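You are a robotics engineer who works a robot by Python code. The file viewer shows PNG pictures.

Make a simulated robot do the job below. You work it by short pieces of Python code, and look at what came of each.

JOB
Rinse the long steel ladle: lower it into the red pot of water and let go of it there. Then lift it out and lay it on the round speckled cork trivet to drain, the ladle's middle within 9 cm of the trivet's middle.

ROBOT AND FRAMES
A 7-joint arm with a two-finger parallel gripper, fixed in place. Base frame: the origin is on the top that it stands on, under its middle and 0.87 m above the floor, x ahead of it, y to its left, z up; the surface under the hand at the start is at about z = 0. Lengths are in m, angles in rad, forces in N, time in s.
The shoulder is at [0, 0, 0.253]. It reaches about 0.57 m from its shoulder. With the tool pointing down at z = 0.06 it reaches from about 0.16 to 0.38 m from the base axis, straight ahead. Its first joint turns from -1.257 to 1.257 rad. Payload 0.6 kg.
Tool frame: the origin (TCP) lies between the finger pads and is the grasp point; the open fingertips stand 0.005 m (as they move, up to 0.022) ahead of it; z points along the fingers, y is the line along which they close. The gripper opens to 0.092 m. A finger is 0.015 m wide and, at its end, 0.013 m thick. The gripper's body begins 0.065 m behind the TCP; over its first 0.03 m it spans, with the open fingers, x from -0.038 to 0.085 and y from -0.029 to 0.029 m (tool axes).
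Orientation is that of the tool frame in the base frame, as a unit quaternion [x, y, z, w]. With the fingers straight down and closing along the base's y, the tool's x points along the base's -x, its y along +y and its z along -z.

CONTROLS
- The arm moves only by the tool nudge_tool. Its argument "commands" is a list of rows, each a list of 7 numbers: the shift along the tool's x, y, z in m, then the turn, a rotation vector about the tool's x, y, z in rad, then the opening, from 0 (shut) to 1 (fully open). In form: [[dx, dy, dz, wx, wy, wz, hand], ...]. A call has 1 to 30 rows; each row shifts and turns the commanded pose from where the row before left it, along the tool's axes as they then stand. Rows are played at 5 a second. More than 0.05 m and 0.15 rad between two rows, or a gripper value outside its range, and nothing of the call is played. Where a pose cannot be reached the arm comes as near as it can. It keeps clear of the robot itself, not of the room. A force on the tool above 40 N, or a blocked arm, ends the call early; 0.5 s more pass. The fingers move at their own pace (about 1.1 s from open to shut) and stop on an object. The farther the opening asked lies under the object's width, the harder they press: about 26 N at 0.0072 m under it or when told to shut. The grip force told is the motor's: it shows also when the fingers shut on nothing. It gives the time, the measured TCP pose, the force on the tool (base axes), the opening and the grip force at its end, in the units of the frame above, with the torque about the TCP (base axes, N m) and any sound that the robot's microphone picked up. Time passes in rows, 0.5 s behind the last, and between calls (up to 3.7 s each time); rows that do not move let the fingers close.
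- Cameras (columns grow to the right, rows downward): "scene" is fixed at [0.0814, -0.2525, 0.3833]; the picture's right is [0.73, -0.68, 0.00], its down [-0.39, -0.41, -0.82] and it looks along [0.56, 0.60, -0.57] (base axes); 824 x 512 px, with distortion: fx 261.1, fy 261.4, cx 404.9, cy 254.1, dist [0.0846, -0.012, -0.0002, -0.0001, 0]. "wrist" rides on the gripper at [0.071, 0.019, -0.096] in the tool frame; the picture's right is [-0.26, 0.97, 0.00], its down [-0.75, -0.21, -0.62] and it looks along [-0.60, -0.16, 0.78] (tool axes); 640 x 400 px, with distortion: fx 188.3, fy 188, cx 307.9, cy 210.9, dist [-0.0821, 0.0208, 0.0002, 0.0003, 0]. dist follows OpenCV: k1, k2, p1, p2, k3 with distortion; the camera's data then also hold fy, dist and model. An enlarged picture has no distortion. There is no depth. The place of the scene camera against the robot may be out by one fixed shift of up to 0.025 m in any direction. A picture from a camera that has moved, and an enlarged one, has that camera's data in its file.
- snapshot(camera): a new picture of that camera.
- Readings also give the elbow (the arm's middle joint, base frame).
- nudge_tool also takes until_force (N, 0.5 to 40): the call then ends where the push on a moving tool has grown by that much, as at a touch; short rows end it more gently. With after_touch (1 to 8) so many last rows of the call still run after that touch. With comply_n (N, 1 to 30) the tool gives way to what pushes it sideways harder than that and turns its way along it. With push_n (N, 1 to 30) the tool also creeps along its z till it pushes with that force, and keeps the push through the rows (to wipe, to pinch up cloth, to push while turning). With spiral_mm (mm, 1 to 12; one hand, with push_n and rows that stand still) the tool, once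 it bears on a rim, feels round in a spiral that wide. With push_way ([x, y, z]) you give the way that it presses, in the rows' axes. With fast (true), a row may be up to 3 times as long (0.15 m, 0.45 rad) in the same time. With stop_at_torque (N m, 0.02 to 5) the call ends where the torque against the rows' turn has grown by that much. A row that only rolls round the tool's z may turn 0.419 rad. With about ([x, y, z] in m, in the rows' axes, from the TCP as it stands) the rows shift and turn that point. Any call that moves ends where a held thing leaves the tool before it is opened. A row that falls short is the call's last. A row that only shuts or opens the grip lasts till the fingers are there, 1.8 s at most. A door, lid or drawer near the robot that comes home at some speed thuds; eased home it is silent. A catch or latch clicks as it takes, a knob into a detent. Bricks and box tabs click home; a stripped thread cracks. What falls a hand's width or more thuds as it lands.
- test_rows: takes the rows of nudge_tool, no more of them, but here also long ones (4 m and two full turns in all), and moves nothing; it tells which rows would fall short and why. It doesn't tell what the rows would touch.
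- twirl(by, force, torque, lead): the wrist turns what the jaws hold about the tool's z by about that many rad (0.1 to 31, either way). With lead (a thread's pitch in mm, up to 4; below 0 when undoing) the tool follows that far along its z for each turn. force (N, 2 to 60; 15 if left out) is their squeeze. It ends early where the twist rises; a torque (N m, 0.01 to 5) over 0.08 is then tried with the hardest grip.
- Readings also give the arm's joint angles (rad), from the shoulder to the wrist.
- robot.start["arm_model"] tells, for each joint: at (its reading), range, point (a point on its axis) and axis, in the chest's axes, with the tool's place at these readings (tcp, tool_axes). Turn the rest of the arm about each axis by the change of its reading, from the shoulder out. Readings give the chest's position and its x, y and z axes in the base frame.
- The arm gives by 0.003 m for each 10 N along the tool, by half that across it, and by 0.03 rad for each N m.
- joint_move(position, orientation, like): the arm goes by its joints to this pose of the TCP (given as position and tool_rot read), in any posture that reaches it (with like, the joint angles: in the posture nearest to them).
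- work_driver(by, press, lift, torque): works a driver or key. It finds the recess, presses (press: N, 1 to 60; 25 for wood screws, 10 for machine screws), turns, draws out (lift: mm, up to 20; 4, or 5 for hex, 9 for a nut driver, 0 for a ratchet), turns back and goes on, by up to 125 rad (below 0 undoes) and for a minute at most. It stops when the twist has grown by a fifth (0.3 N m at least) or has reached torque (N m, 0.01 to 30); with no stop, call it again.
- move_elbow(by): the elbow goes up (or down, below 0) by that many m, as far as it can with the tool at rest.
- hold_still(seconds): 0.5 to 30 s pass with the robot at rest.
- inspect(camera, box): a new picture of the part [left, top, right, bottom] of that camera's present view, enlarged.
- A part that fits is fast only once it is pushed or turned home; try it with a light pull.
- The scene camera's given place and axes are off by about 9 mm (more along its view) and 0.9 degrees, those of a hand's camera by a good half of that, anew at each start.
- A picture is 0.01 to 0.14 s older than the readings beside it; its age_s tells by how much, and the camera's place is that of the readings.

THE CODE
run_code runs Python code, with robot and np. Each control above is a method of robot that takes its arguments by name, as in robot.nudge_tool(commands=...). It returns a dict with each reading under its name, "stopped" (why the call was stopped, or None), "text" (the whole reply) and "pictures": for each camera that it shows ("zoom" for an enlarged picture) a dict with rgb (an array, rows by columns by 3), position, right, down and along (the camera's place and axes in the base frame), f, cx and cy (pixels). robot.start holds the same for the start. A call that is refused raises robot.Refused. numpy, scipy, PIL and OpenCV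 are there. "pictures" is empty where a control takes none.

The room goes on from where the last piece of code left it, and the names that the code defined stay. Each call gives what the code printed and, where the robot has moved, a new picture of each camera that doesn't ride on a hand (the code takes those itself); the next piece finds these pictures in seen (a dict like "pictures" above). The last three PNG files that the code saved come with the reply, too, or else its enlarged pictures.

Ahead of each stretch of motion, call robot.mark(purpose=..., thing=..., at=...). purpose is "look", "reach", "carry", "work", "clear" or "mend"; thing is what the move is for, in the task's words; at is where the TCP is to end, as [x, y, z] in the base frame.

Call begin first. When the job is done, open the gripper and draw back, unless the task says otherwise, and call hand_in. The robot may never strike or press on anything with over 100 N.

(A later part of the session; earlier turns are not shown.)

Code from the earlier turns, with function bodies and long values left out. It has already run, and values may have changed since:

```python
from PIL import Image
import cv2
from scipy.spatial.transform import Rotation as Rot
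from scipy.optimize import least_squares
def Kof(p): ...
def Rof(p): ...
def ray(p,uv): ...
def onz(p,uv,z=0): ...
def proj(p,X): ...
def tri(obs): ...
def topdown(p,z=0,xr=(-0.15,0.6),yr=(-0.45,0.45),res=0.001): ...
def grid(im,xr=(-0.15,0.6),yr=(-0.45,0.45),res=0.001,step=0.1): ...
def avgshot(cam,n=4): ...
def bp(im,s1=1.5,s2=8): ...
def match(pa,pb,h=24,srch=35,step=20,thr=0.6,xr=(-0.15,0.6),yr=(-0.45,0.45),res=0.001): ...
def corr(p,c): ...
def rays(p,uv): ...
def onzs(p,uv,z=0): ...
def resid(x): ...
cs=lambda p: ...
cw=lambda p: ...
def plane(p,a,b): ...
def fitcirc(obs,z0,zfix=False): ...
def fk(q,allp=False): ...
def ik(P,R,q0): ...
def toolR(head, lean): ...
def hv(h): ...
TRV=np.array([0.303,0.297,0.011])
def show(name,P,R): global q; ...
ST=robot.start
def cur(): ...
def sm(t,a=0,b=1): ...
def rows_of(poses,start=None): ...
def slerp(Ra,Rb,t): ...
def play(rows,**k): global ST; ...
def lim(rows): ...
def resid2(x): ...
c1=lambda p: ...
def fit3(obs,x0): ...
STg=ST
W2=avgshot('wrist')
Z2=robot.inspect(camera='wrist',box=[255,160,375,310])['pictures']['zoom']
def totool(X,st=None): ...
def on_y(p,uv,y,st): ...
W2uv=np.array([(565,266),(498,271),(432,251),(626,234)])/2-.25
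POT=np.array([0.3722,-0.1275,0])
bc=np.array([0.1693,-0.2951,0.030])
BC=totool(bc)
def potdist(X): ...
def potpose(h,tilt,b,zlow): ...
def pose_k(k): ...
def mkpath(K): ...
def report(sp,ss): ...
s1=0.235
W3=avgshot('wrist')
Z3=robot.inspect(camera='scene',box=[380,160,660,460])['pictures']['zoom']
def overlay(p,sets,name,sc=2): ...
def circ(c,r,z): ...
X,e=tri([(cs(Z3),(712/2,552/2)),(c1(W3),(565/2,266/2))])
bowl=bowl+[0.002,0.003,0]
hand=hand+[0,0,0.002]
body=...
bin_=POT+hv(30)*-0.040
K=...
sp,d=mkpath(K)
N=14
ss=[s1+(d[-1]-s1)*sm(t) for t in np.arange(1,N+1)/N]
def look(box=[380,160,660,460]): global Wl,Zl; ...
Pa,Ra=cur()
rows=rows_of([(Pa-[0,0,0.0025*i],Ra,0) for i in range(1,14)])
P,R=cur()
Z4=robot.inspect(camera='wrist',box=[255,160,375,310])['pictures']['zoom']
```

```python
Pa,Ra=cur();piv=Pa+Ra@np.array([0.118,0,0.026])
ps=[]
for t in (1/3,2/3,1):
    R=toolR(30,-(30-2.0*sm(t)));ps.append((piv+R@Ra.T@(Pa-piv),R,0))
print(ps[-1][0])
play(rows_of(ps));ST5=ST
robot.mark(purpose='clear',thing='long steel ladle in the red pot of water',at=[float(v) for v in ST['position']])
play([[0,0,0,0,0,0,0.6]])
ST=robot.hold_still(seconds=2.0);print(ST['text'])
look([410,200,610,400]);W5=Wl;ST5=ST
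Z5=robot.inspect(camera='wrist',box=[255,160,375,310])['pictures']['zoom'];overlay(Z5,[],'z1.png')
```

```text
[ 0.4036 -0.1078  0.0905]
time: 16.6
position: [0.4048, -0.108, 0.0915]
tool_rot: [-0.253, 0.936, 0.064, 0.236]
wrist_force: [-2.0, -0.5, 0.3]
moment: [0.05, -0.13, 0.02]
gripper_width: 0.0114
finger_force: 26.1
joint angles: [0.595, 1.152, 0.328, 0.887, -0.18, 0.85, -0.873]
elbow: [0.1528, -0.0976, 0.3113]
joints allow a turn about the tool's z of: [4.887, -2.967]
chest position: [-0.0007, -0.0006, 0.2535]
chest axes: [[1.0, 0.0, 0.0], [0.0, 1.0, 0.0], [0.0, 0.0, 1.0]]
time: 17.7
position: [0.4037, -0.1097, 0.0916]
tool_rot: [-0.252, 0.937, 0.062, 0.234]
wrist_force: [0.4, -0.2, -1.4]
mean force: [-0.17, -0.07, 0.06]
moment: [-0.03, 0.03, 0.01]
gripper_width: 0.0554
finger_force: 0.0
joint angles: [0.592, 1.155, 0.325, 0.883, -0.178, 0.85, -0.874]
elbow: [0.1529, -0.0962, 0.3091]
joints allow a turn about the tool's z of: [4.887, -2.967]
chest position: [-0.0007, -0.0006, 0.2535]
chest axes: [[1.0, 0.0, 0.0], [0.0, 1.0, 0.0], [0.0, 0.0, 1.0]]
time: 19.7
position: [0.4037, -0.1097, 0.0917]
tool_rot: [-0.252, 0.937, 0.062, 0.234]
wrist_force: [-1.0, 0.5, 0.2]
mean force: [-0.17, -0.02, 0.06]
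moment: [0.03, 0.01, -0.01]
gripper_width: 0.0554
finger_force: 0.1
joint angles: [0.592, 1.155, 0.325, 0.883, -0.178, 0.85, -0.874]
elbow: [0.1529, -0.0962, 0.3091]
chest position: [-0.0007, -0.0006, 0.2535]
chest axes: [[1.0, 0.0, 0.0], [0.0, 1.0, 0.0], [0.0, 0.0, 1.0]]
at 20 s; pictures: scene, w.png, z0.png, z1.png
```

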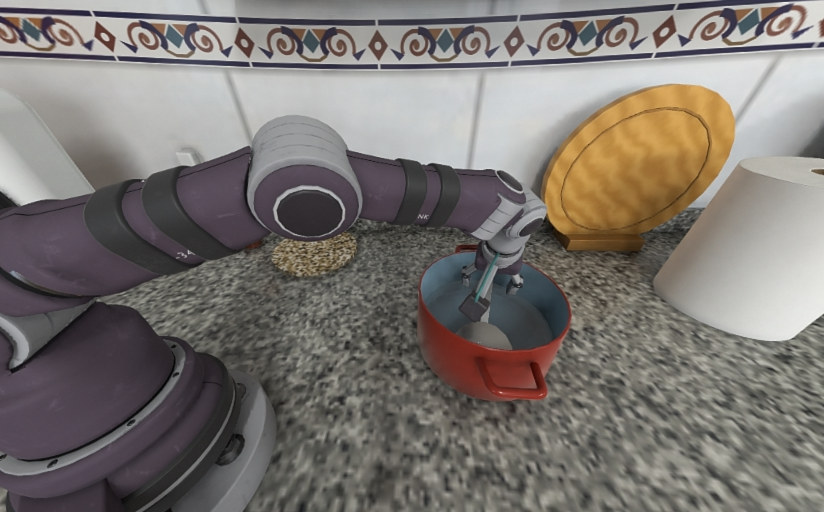

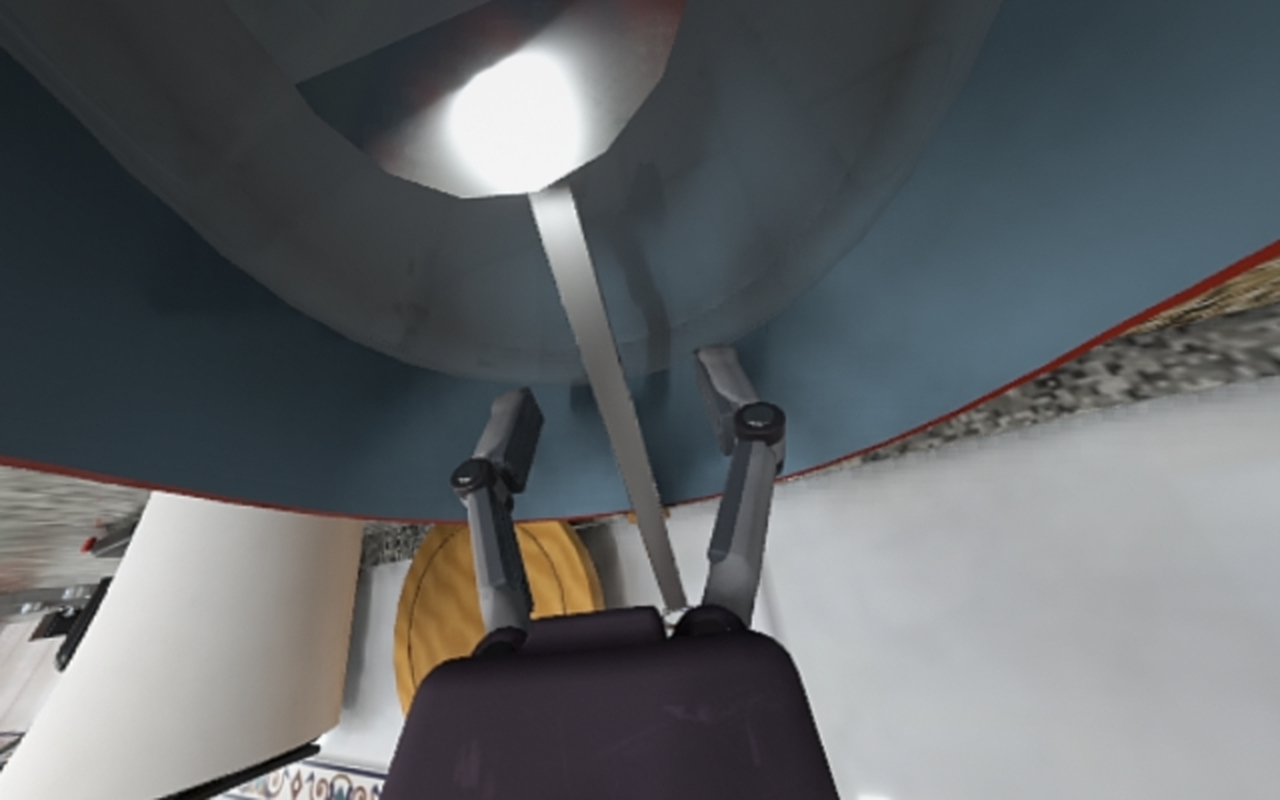

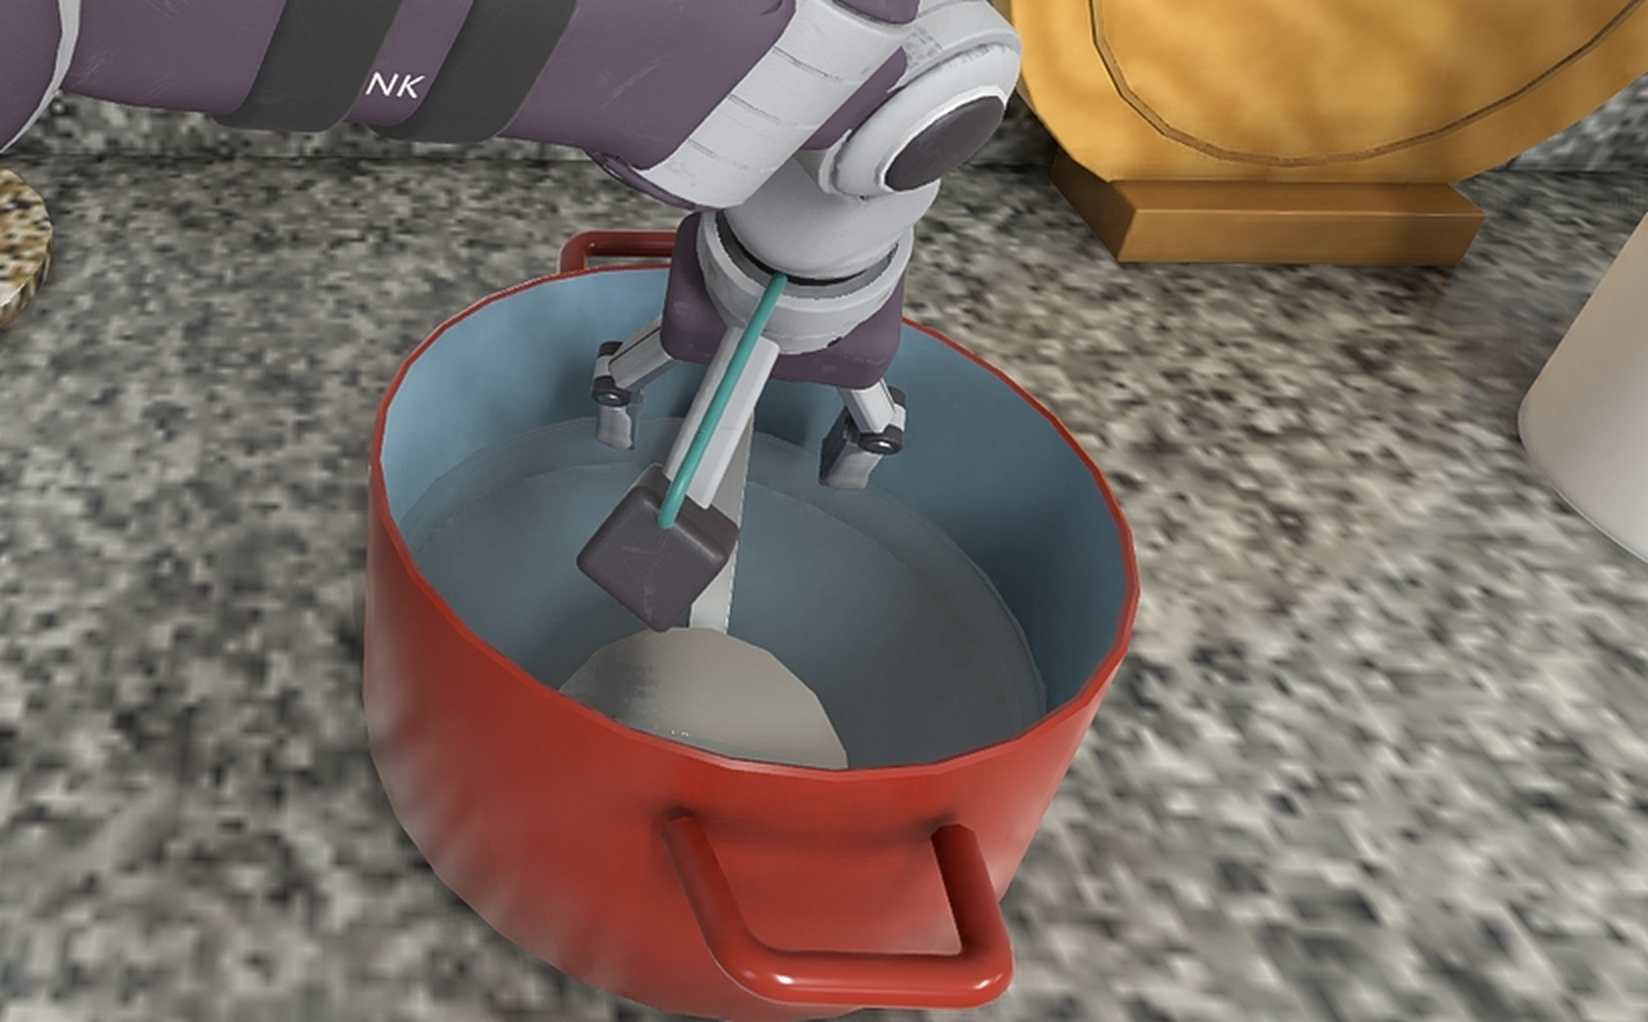

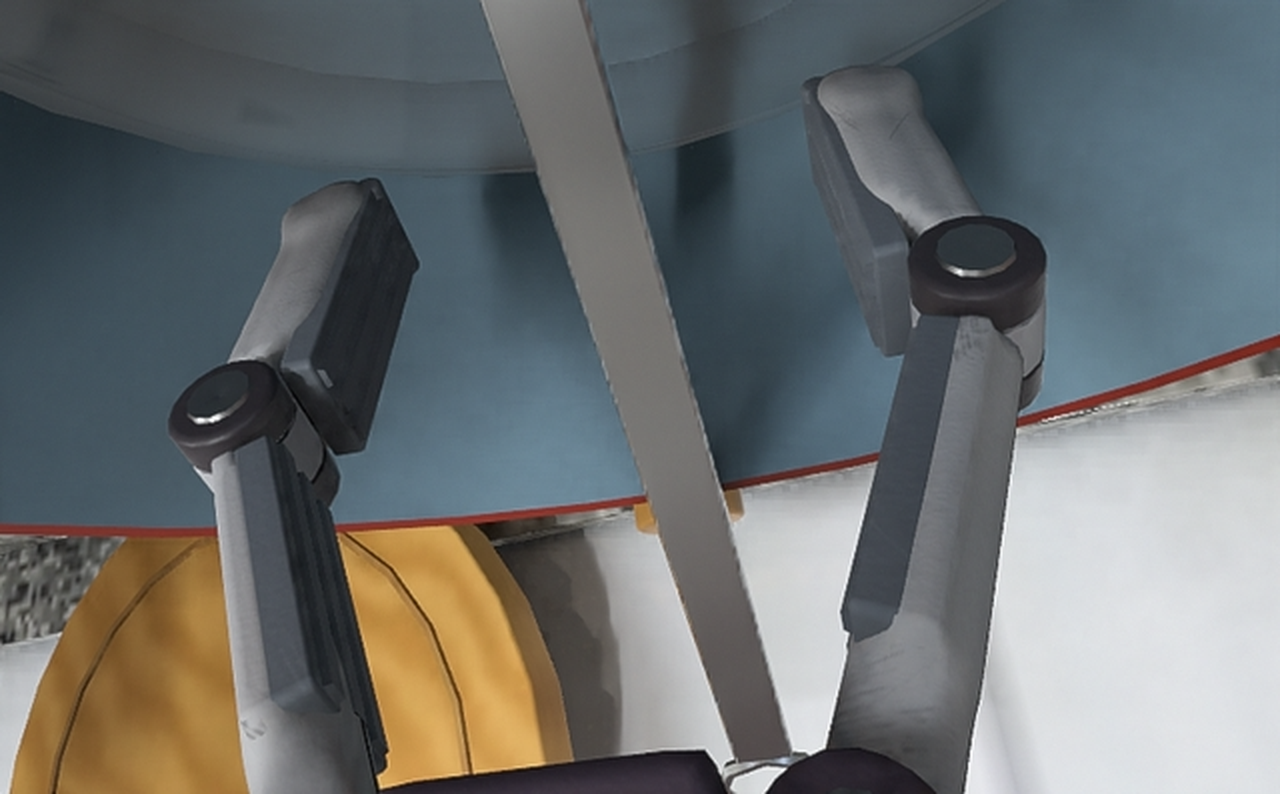

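```python
Za=robot.inspect(camera='wrist',box=[170,20,350,135])['pictures']['zoom'];overlay(Za,[],'z0.png')
Zb=robot.inspect(camera='scene',box=[450,305,525,355])['pictures']['zoom'];overlay(Zb,[],'z1.png')
def width_depth(p,a,b,st,w=0.012):
    # points on the two edges, same tool x and z, w apart in y
    P,R=np.array(st['position']),Rot.from_quat(st['tool_rot']).as_matrix()
    o,na=plane(p,*a);_,nb=plane(p,*b);o=(o-P)@R;na=na@R;nb=nb@R
    for x in (0.04,0,-0.08):
        A=np.array([na[1:],nb[1:]]);bb=np.array([na@o-na[0]*x+na[1]*w/2,nb@o-nb[0]*x-nb[1]*w/2]);print(x,np.linalg.solve(A,bb))
width_depth(c1(Z5),[(481/2,0),(735/2,759/2)],[(588/2,0),(793/2,752/2)],ST5)
for a,b in [((537,193),(722,630)),((462,198),(778,655)),((388,171),(818,697))]:
    X,e=tri([(c1(W5),np.array(a)/2-.25),(cs(Zl),np.array(b)/2-.25)]);print(X,totool(X,ST5),e)
```

```text
0.04 [0.0009 0.0159]
0 [0.001  0.0125]
-0.08 [0.0012 0.0056]
[ 0.3608 -0.1375  0.0553] [ 0.0622 -0.0025  0.0082] [0.0018277757388678528, 0.001827775738867869]
[ 0.3659 -0.1537  0.054 ] [ 0.0661 -0.0191  0.0076] [0.0012428633999110184, 0.001242863399911032]
[ 0.3624 -0.169   0.0529] [ 0.0761 -0.0305  0.0035] [0.0007523466474616347, 0.0007523466474616597]
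at 20 s; pictures: z0.png, z1.png
```

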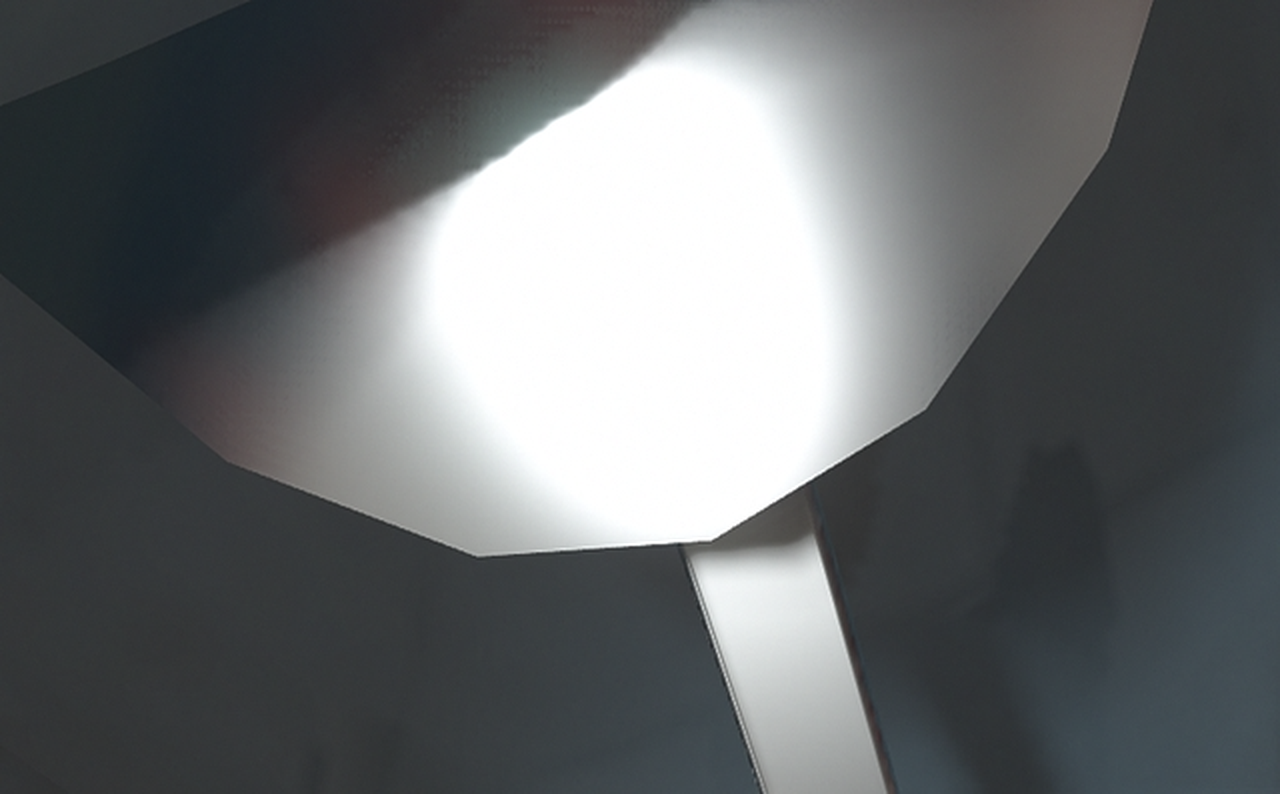

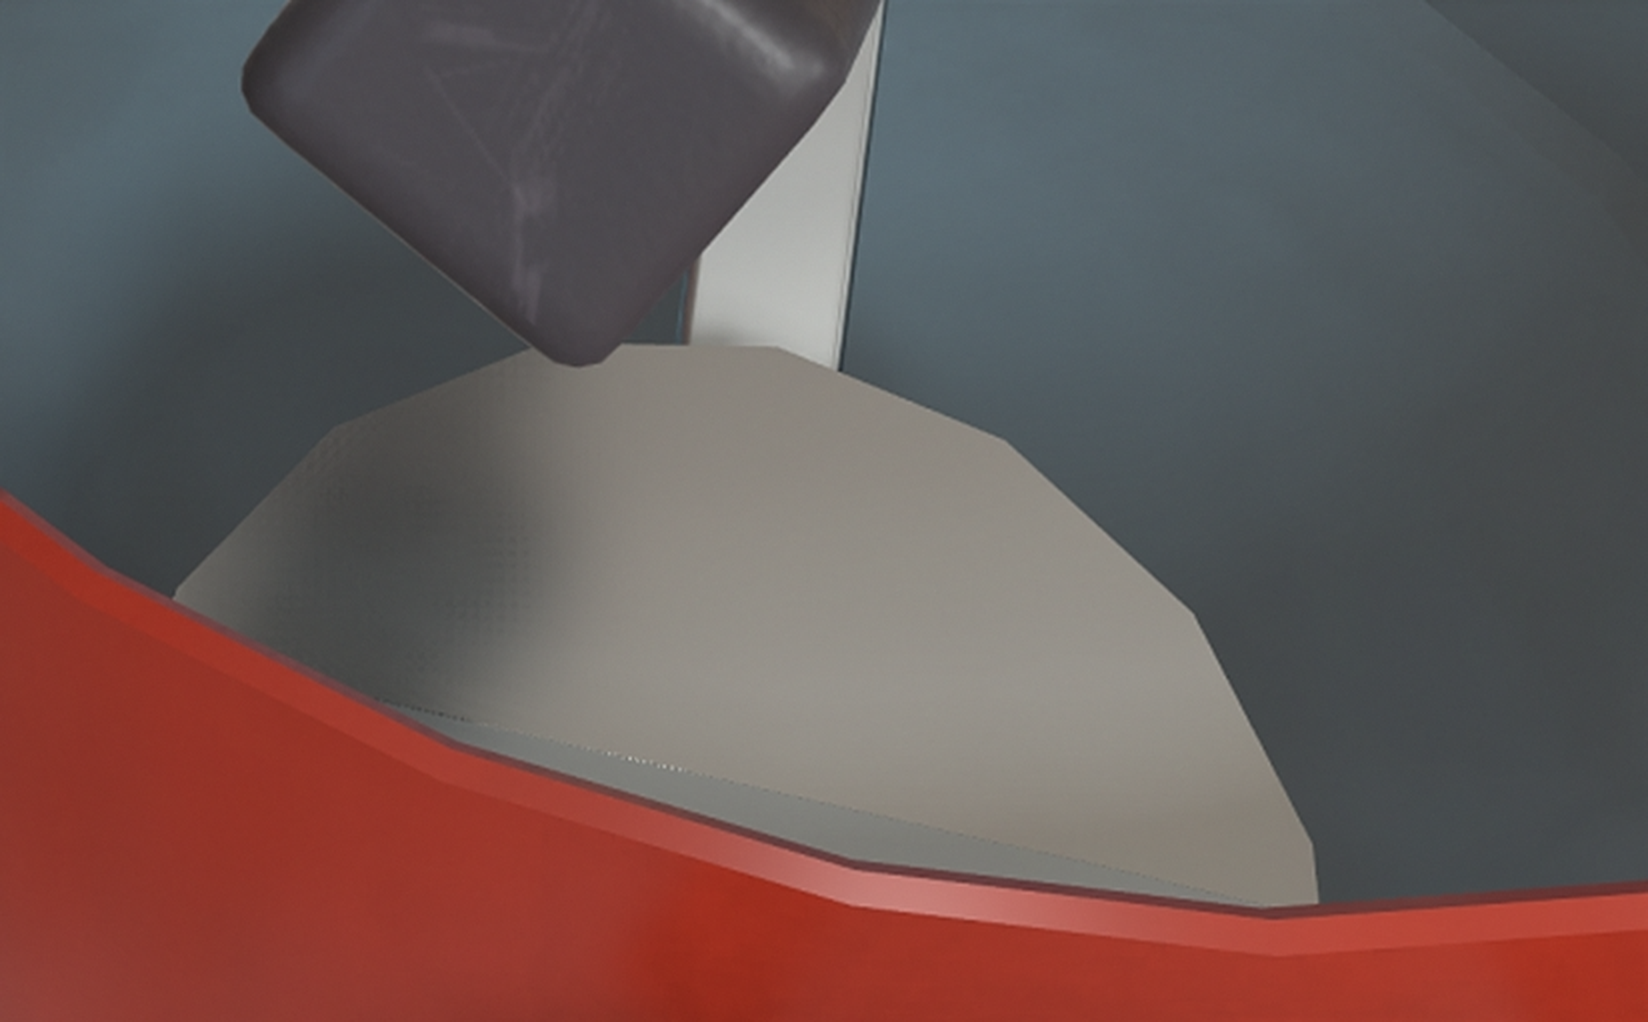

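```python
Pa,Ra=cur();Pt=Pa+Ra@np.array([0,0,0.004])
robot.mark(purpose='reach',thing='long steel ladle',at=[float(v) for v in Pt])
play([[0,0,0.002,0,0,0,0.47],[0,0,0.002,0,0,0,0.33],[0,0,0,0,0,0,0]]);ST6=ST
look([410,200,610,400]);W6=Wl
Z6=robot.inspect(camera='wrist',box=[255,160,375,310])['pictures']['zoom'];overlay(Z6,[],'z1.png')
```

```text
time: 21.1
position: [0.4048, -0.1083, 0.0889]
tool_rot: [-0.253, 0.937, 0.062, 0.233]
wrist_force: [0.4, 0.6, -0.8]
moment: [0.01, 0.05, -0.02]
gripper_width: 0.0114
finger_force: 25.7
joint angles: [0.586, 1.166, 0.323, 0.876, -0.176, 0.845, -0.874]
elbow: [0.1554, -0.0943, 0.3082]
joints allow a turn about the tool's z of: [4.887, -2.967]
chest position: [-0.0007, -0.0006, 0.2535]
chest axes: [[1.0, 0.0, 0.0], [0.0, 1.0, 0.0], [0.0, 0.0, 1.0]]
at 21 s; pictures: scene, w.png, z0.png, z1.png
```

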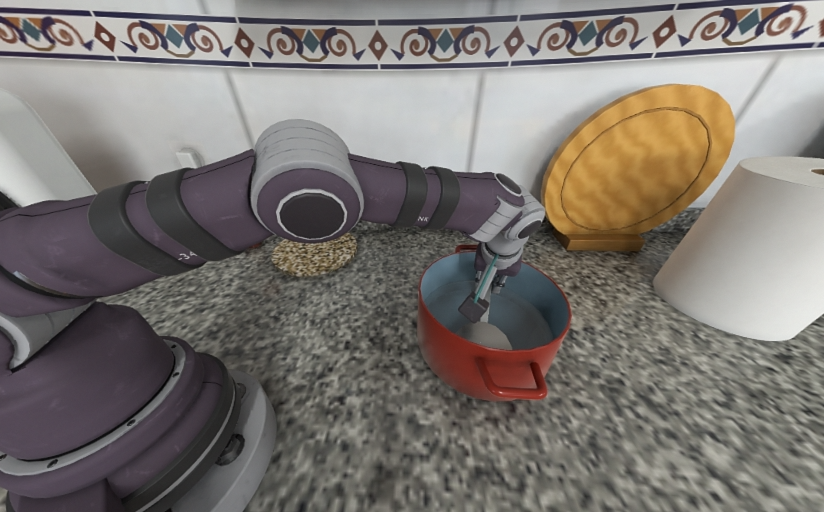

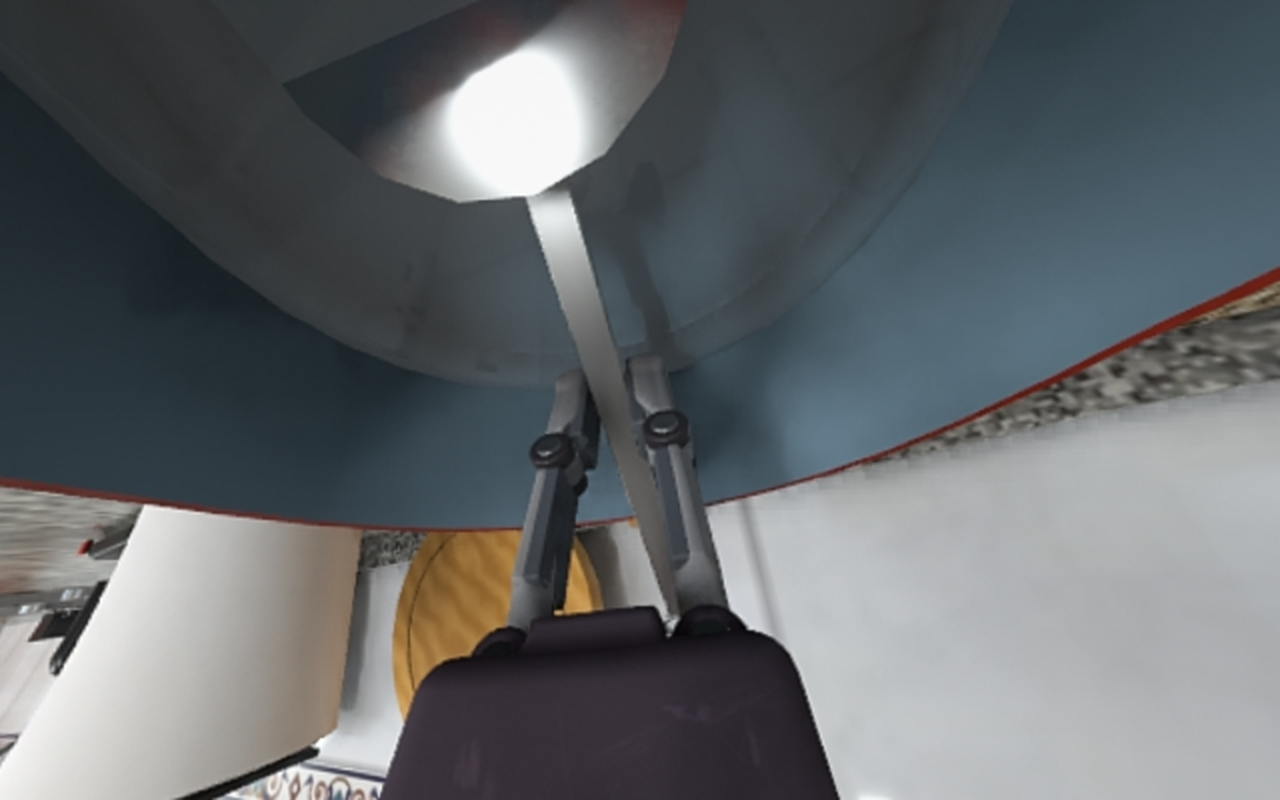

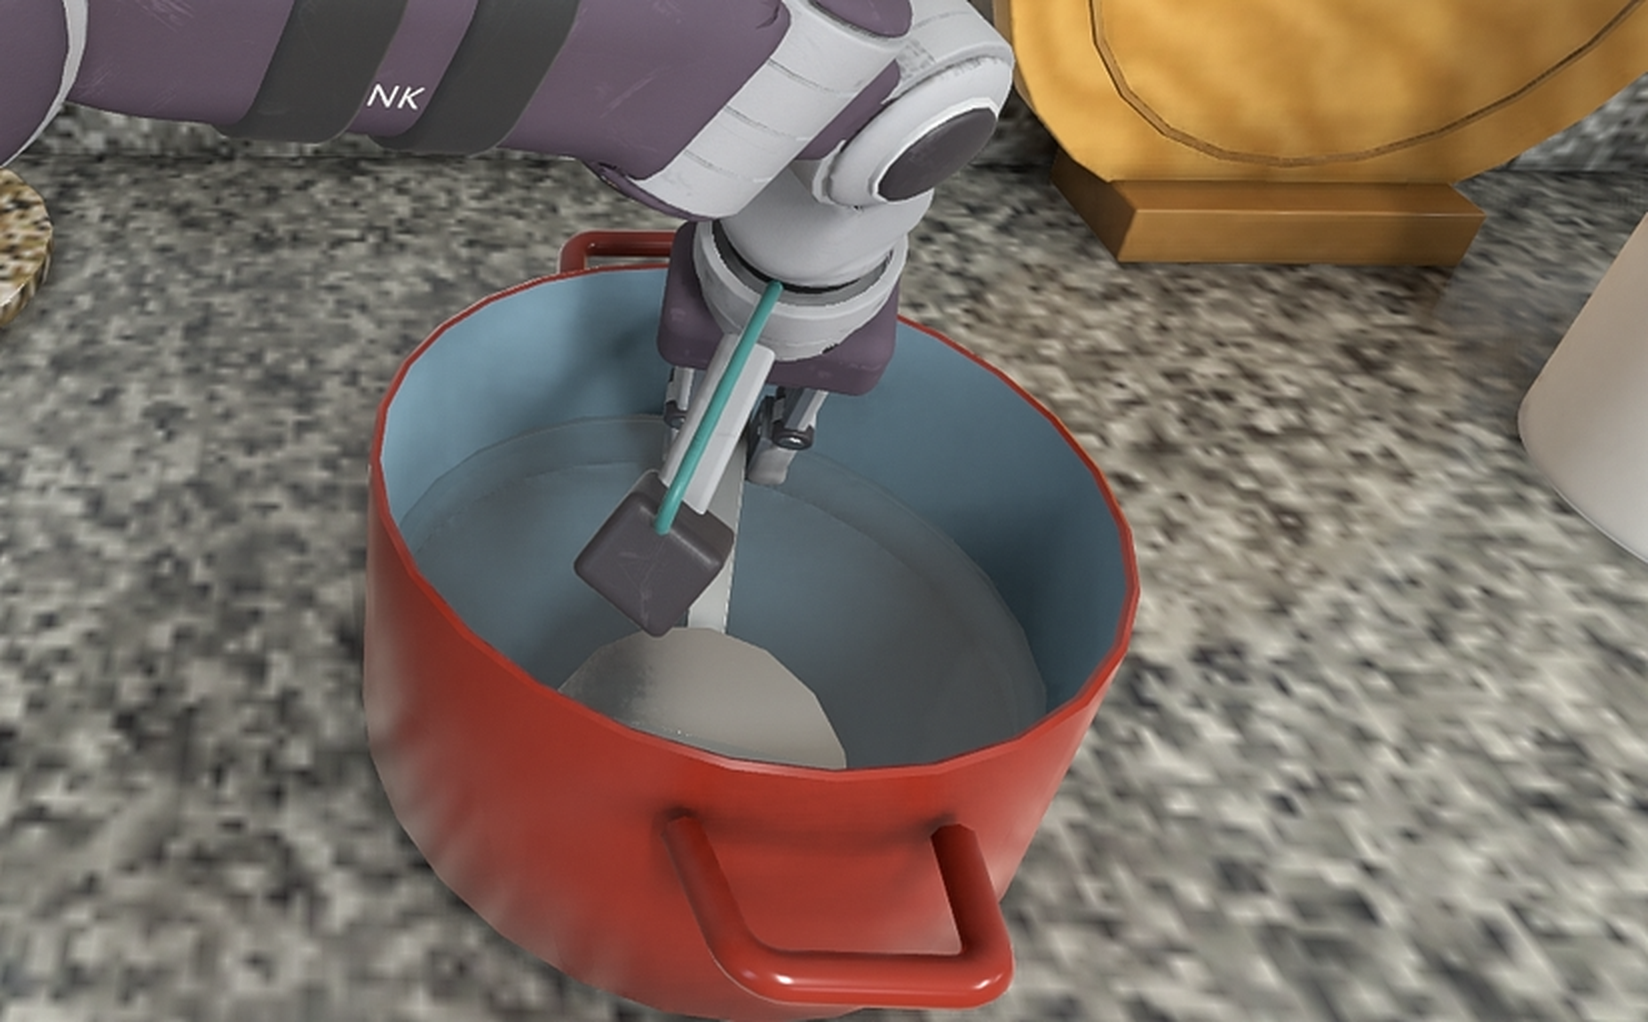

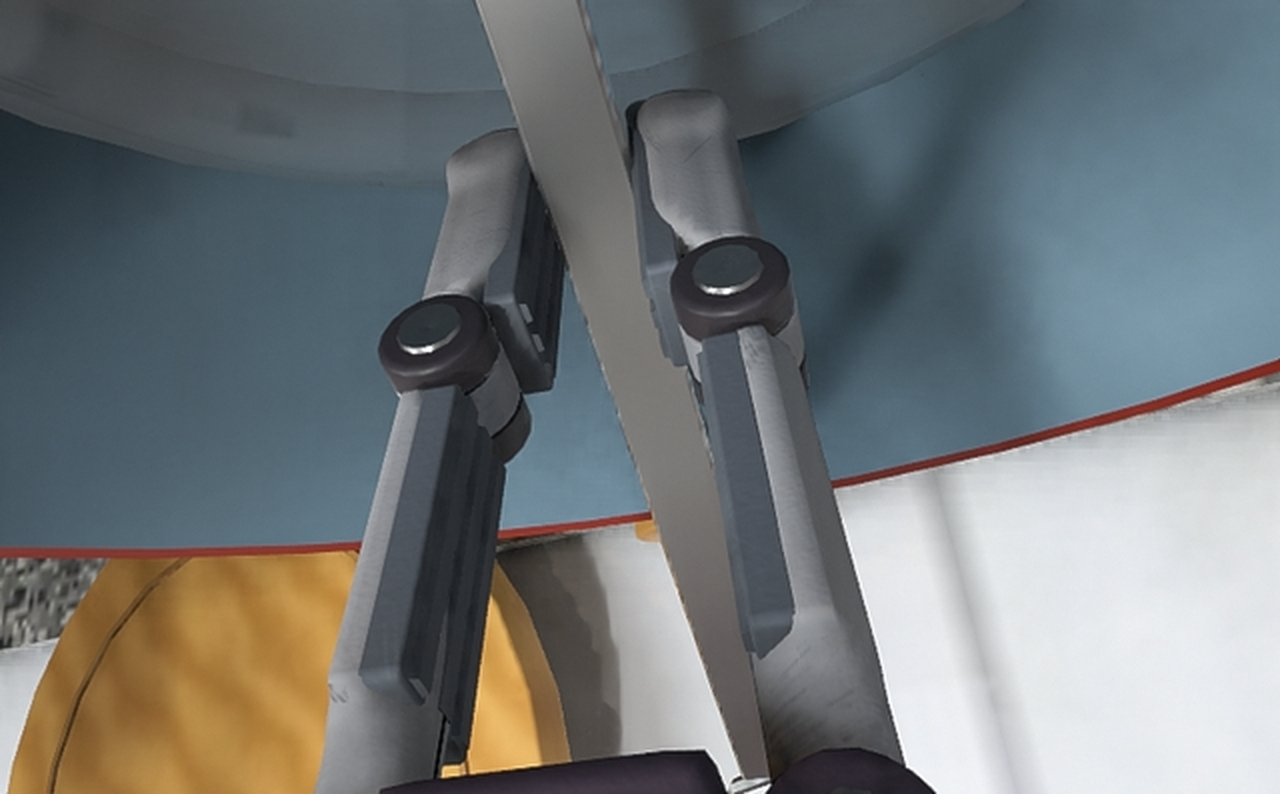

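```python
bowl1,hand1,BC1=bowl.copy(),hand.copy(),BC+[0.002,0.003,0]
# change of the ladle in the hand, from wrist pixels of both grips
def tproj(X,p,st): return proj(c1(p),np.array(st['position'])+np.atleast_2d(X)@Rot.from_quat(st['tool_rot']).as_matrix().T)
def tray_z(p,st,uv,z):
    P,R=np.array(st['position']),Rot.from_quat(st['tool_rot']).as_matrix();o,v=ray(c1(p),uv);o=(o-P)@R;v=v@R;return o+v*(z-o[2])/v[2]
V=np.array([tray_z(W2,STg,uv,0.0) for uv in W2uv]);E=tray_z(Z2,STg,(745/2,757/2),0.0095)
obs6=np.array([(535,196),(459,202),(383,175),(606,154)])/2-.25
def mv(x,X): return X@Rot.from_rotvec([x[3],x[2],0]).as_matrix().T+[x[0],x[4],x[1]]
f=least_squares(lambda x:np.r_[(tproj(mv(x,V),W6,ST6)-obs6).ravel(),(tproj(mv(x,E),Z6,ST6)[0]-[741/2,780/2])/2,x[3]/0.03,x[4]/0.0003],np.zeros(5));print(f.x,f.fun,E)
bowl,hand,BC=mv(f.x,bowl1),mv(f.x,hand1),mv(f.x,BC1);print(BC)
Pa,Ra=cur();b0=Pa+Ra@BC;print(b0)
bt=TRV+[0.053,-0.015,0]
K=[[*b0,30.2,27.9],[b0[0]+.008,b0[1]+.005,0.075,30,31],[b0[0]+.011,b0[1]+.008,0.125,31,35],[b0[0]+.011,b0[1]+.012,0.16,33,37]]
sp,d=mkpath(K);report(sp,np.linspace(0,d[-1],9))
K2=[K[-1],[0.305,-0.075,0.17,62,32],[0.305,0.035,0.16,100,22],[0.335,0.165,0.125,142,11],[0.352,0.26,0.092,172,2],[bt[0],bt[1],0.060,180,-3]]
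sp2,d2=mkpath(K2);report(sp2,np.linspace(0,d2[-1],15))
print('wall',[round(((0.748-(np.r_[bowl,hand]@R.T+P)[:,:2].sum(1))/1.414).min(),3) for P,R in [pose_k(sp2(s)) for s in np.linspace(0,d2[-1],15)]])
ps=[(*pose_k(sp(s)),0) for s in np.linspace(0,d[-1],7)[1:]]+[(*pose_k(sp2(s)),0) for s in np.linspace(0,d2[-1],21)[1:]]+[(*pose_k(np.array([bt[0],bt[1],0.036,180,-3])),0)]
print(robot.test_rows(commands=rows_of(ps))['text'])
```

```text
[ 0.0175 -0.0065 -0.0424 -0.0051  0.0005] [-0.2933 -0.6197 -0.1486 -0.1323  0.3004  1.1954 -1.3853 -0.0569 -0.7037
  0.0717 -0.1688  1.5005] [-0.1543 -0.0058  0.0095]
[ 0.106   0.0006 -0.0009]
[ 0.3233 -0.1552  0.0401]
0.0 [ 0.4048 -0.1084  0.0889] h 0.011 b 0.005 body 0.023 f 0.034 low 0.006 wrist 0.364
0.017 [ 0.4081 -0.1067  0.1055] h 0.025 b 0.010 body 0.037 f 0.030 low 0.021 wrist 0.364
0.034 [ 0.4103 -0.1054  0.1222] h 0.038 b 0.014 body 0.051 f 0.028 low 0.035 wrist 0.364
0.051 [ 0.4108 -0.1047  0.139 ] h 0.053 b 0.017 body 0.065 f 0.032 low 0.050 wrist 0.364
0.068 [ 0.4107 -0.1041  0.156 ] h 0.067 b 0.019 body 0.078 f 0.045 low 0.064 wrist 0.364
0.085 [ 0.4102 -0.1035  0.1729] h 0.081 b 0.020 body 0.093 f 0.058 low 0.079 wrist 0.365
0.101 [ 0.409  -0.1023  0.1897] h 0.094 b 0.021 body 0.107 f 0.071 low 0.094 wrist 0.366
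0.118 [ 0.4076 -0.1001  0.2064] h 0.107 b 0.026 body 0.121 f 0.086 low 0.109 wrist 0.367
0.135 [ 0.406  -0.0973  0.223 ] h 0.116 b 0.036 body 0.136 f 0.101 low 0.124 wrist 0.370
0.0 [ 0.406  -0.0973  0.223 ] h 0.116 b 0.036 body 0.136 f 0.101 low 0.124 wrist 0.370
0.035 [ 0.3871 -0.0682  0.226 ] h 0.099 b 0.034 body 0.141 f 0.099 low 0.129 wrist 0.358
0.07 [ 0.3684 -0.0379  0.2272] h 0.087 b 0.032 body 0.146 f 0.100 low 0.133 wrist 0.348
0.104 [ 0.3526 -0.007   0.2263] h 0.081 b 0.031 body 0.148 f 0.098 low 0.135 wrist 0.340
0.139 [0.3404 0.0241 0.2231] h 0.081 b 0.030 body 0.149 f 0.104 low 0.136 wrist 0.337
0.174 [0.3277 0.0551 0.2179] h 0.087 b 0.029 body 0.148 f 0.119 low 0.134 wrist 0.334
0.209 [0.3134 0.0862 0.2111] h 0.101 b 0.032 body 0.149 f 0.141 low 0.132 wrist 0.331
0.244 [0.2971 0.1172 0.203 ] h 0.121 b 0.043 body 0.152 f 0.169 low 0.129 wrist 0.329
0.278 [0.28   0.148  0.1935] h 0.145 b 0.063 body 0.161 f 0.201 low 0.125 wrist 0.330
0.313 [0.2681 0.1786 0.1792] h 0.172 b 0.089 body 0.172 f 0.224 low 0.116 wrist 0.337
0.348 [0.2597 0.2075 0.1612] h 0.201 b 0.121 body 0.185 f 0.241 low 0.105 wrist 0.349
0.383 [0.252  0.2335 0.1412] h 0.232 b 0.160 body 0.208 f 0.259 low 0.092 wrist 0.359
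0.418 [0.2465 0.2611 0.117 ] h 0.274 b 0.213 body 0.246 f 0.280 low 0.077 wrist 0.371
0.452 [0.2477 0.2772 0.0885] h 0.302 b 0.251 body 0.271 f 0.292 low 0.057 wrist 0.375
0.487 [0.2502 0.2826 0.0535] h 0.313 b 0.268 body 0.280 f 0.296 low 0.030 wrist 0.372
wall [np.float64(0.188), np.float64(0.177), np.float64(0.166), np.float64(0.157), np.float64(0.147), np.float64(0.141), np.float64(0.139), np.float64(0.143), np.float64(0.154), np.float64(0.168), np.float64(0.165), np.float64(0.128), np.float64(0.082), np.float64(0.05), np.float64(0.036)]
every row is in reach
at 21 s; pictures: scene
```

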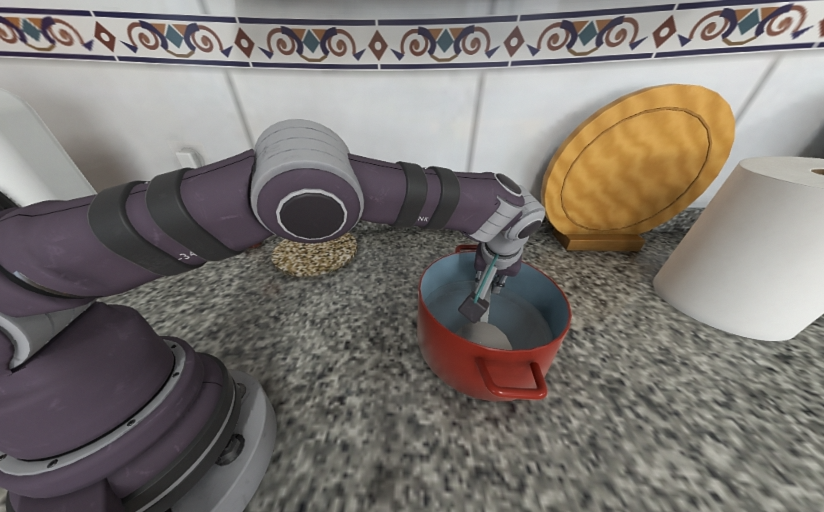

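```python
robot.mark(purpose='carry',thing='long steel ladle onto the round speckled cork trivet',at=[0.25,0.283,0.035])
N=13
rows=rows_of([(*pose_k(sp(d[-1]*sm(t))),0) for t in np.arange(1,N+1)/N]);print(lim(rows))
play(rows);ST7=ST
look([400,160,640,400]);W7=Wl;Z7=Zl
P,R=cur()
overlay(cs(Zl),[(bowl[7::8]@R.T+P,(0,255,0)),(hand[::5]@R.T+P,(255,255,0)),(circ(POT,.1005,.1055),(0,255,255))],'z0.png')
```

```text
(13, np.float64(0.01563182100143943), np.float64(0.02060360349092211))
time: 24.1
position: [0.4057, -0.0963, 0.2234]
tool_rot: [-0.268, 0.909, 0.093, 0.305]
wrist_force: [-0.7, 0.1, -0.5]
moment: [0.02, -0.05, 0.03]
gripper_width: 0.0114
finger_force: 26.3
joint angles: [0.7, 0.939, 0.553, 0.747, -0.257, 1.15, -0.754]
elbow: [0.1346, -0.0968, 0.3517]
joints allow a turn about the tool's z of: [4.712, -2.793]
chest position: [-0.0007, -0.0006, 0.2535]
chest axes: [[1.0, 0.0, 0.0], [0.0, 1.0, 0.0], [0.0, 0.0, 1.0]]
at 24 s; pictures: scene, w.png, z0.png
```

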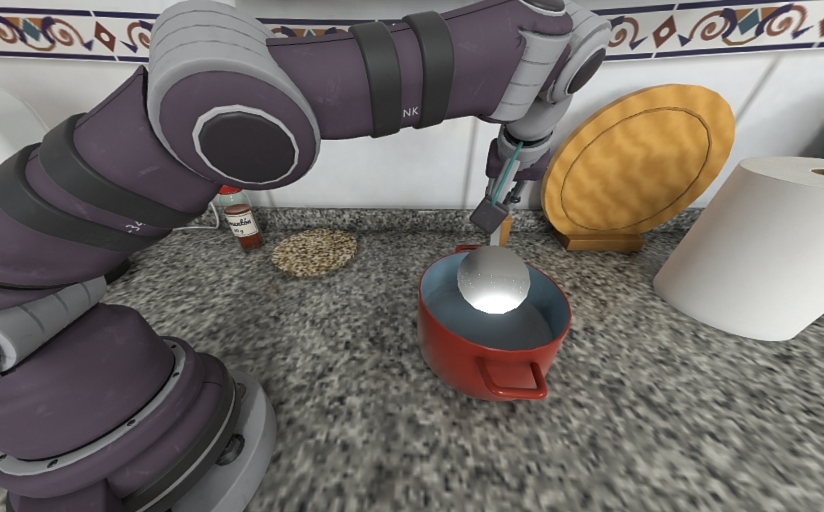

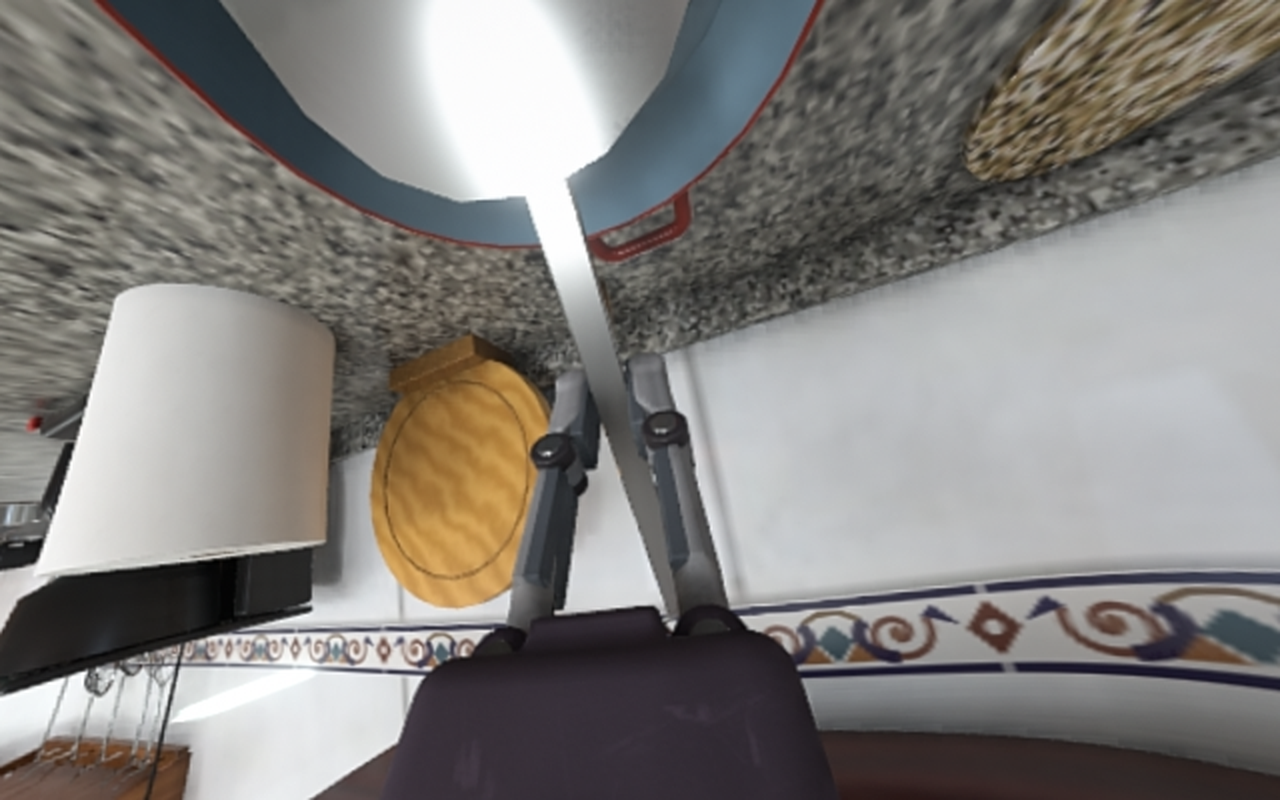

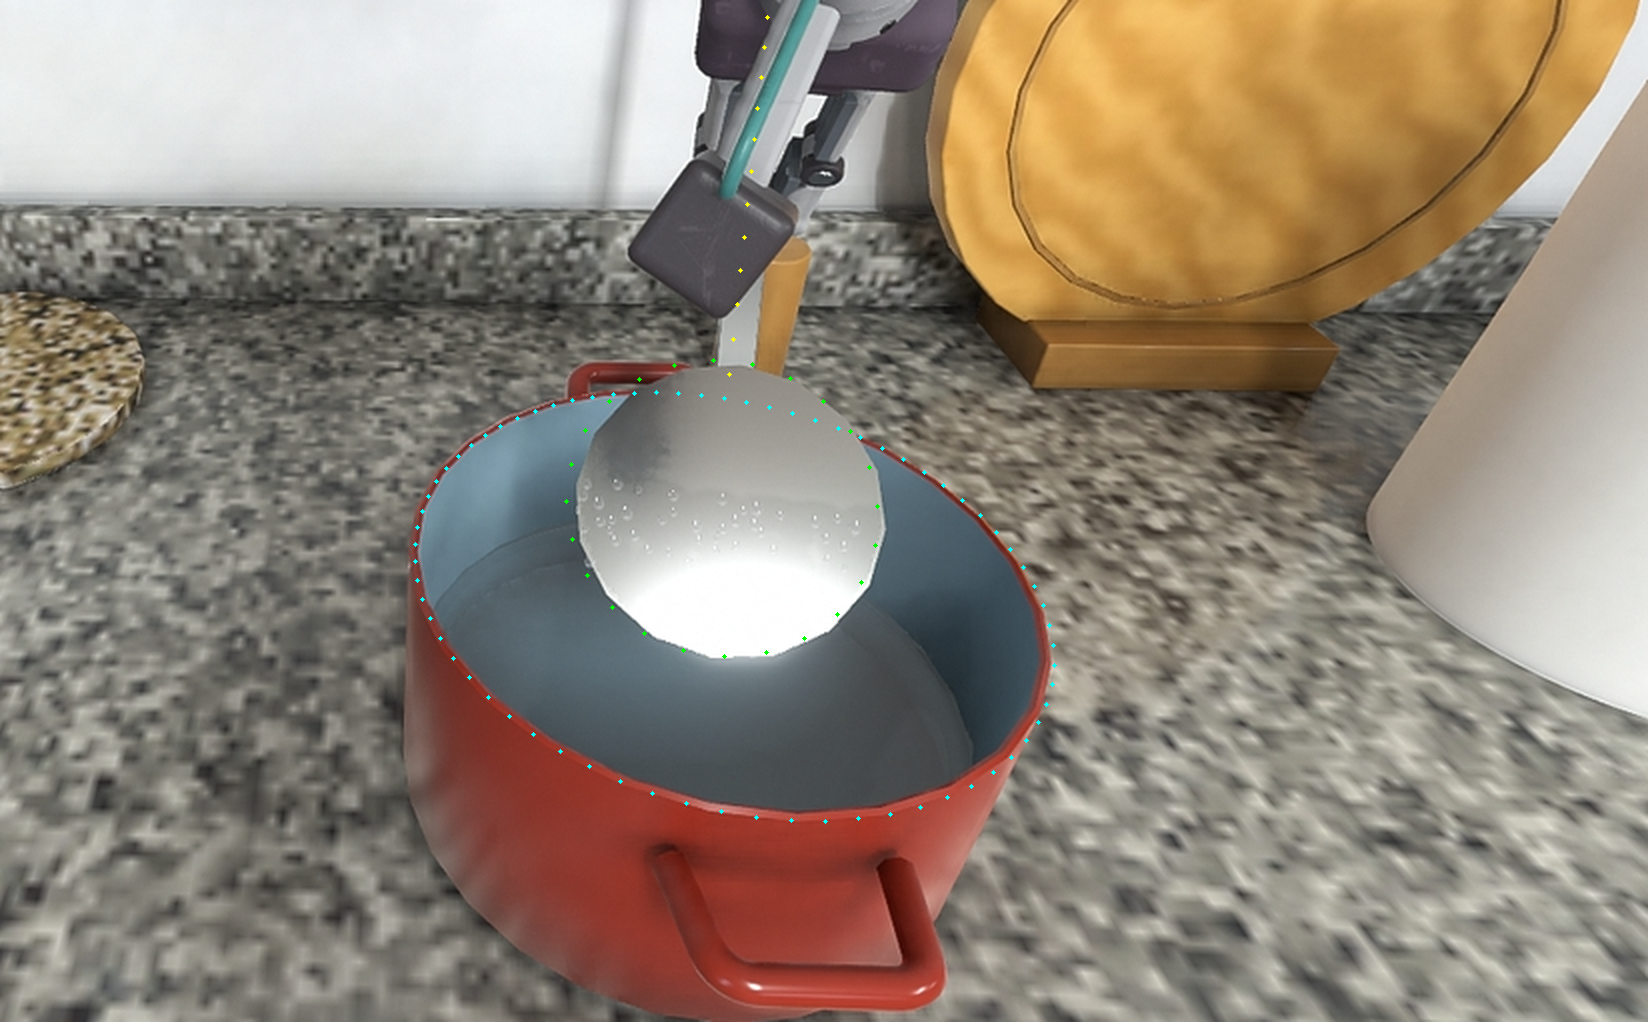

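```python
K2[-1]=[bt[0],bt[1],0.060,180,-4.5];K2[-2][4]=1
sp2,d2=mkpath(K2)
def trap(N,a=0.25):
    t=(np.arange(N)+.5)/N;v=np.minimum(sm(t,-.03,a),sm(1-t,-.03,a*1.4));return np.cumsum(v)/v.sum()
rows=rows_of([(*pose_k(sp2(d2[-1]*t)),0) for t in trap(30,0.18)]);print(lim(rows))
if lim(rows)[2]<0.15:
    play(rows);ST8=ST
    look([180,150,420,330]);W8=Wl;Z8=Zl
    P,R=cur()
    overlay(cs(Zl),[(bowl[7::8]@R.T+P,(0,255,0)),(hand[::5]@R.T+P,(255,255,0)),(circ(TRV,.1,.011),(0,255,255))],'z0.png')
```

```text
(30, np.float64(0.021637952530035663), np.float64(0.18024621706458985))
at 24 s; pictures: none, as the robot has not moved
```

```python
sf=np.linspace(0,d2[-1],400);pf=[pose_k(sp2(s)) for s in sf]
cost=np.r_[0,np.cumsum([np.hypot(np.linalg.norm(a[0]-b[0])/0.035,Rot.from_matrix(a[1].T@b[1]).magnitude()/0.15) for a,b in zip(pf,pf[1:])])]
rows=rows_of([(*pose_k(sp2(np.interp(t*cost[-1],cost,sf))),0) for t in trap(27,0.18)]);print(lim(rows))
if lim(rows)[2]<0.15:
    play(rows);ST8=ST
    look([180,150,420,330]);W8=Wl;Z8=Zl
    P,R=cur()
    overlay(cs(Zl),[(bowl[7::8]@R.T+P,(0,255,0)),(hand[::5]@R.T+P,(255,255,0)),(circ(TRV,.1,.011),(0,255,255))],'z0.png')
```

```text
(27, np.float64(0.025444075222630126), np.float64(0.1386489784179919))
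time: 29.9
position: [0.2509, 0.2806, 0.0487]
tool_rot: [0.999, 0.0, 0.038, 0.002]
wrist_force: [-0.2, 0.0, -0.1]
moment: [0.04, 0.06, -0.02]
gripper_width: 0.0114
finger_force: 25.6
joint angles: [-0.906, 1.302, -0.309, 0.658, -0.527, 1.086, -1.831]
elbow: [0.1248, 0.1461, 0.2821]
joints allow a turn about the tool's z of: [5.934, -1.396]
chest position: [-0.0007, -0.0006, 0.2535]
chest axes: [[1.0, 0.0, 0.0], [0.0, 1.0, 0.0], [0.0, 0.0, 1.0]]
at 30 s; pictures: scene, w.png, z0.png
```

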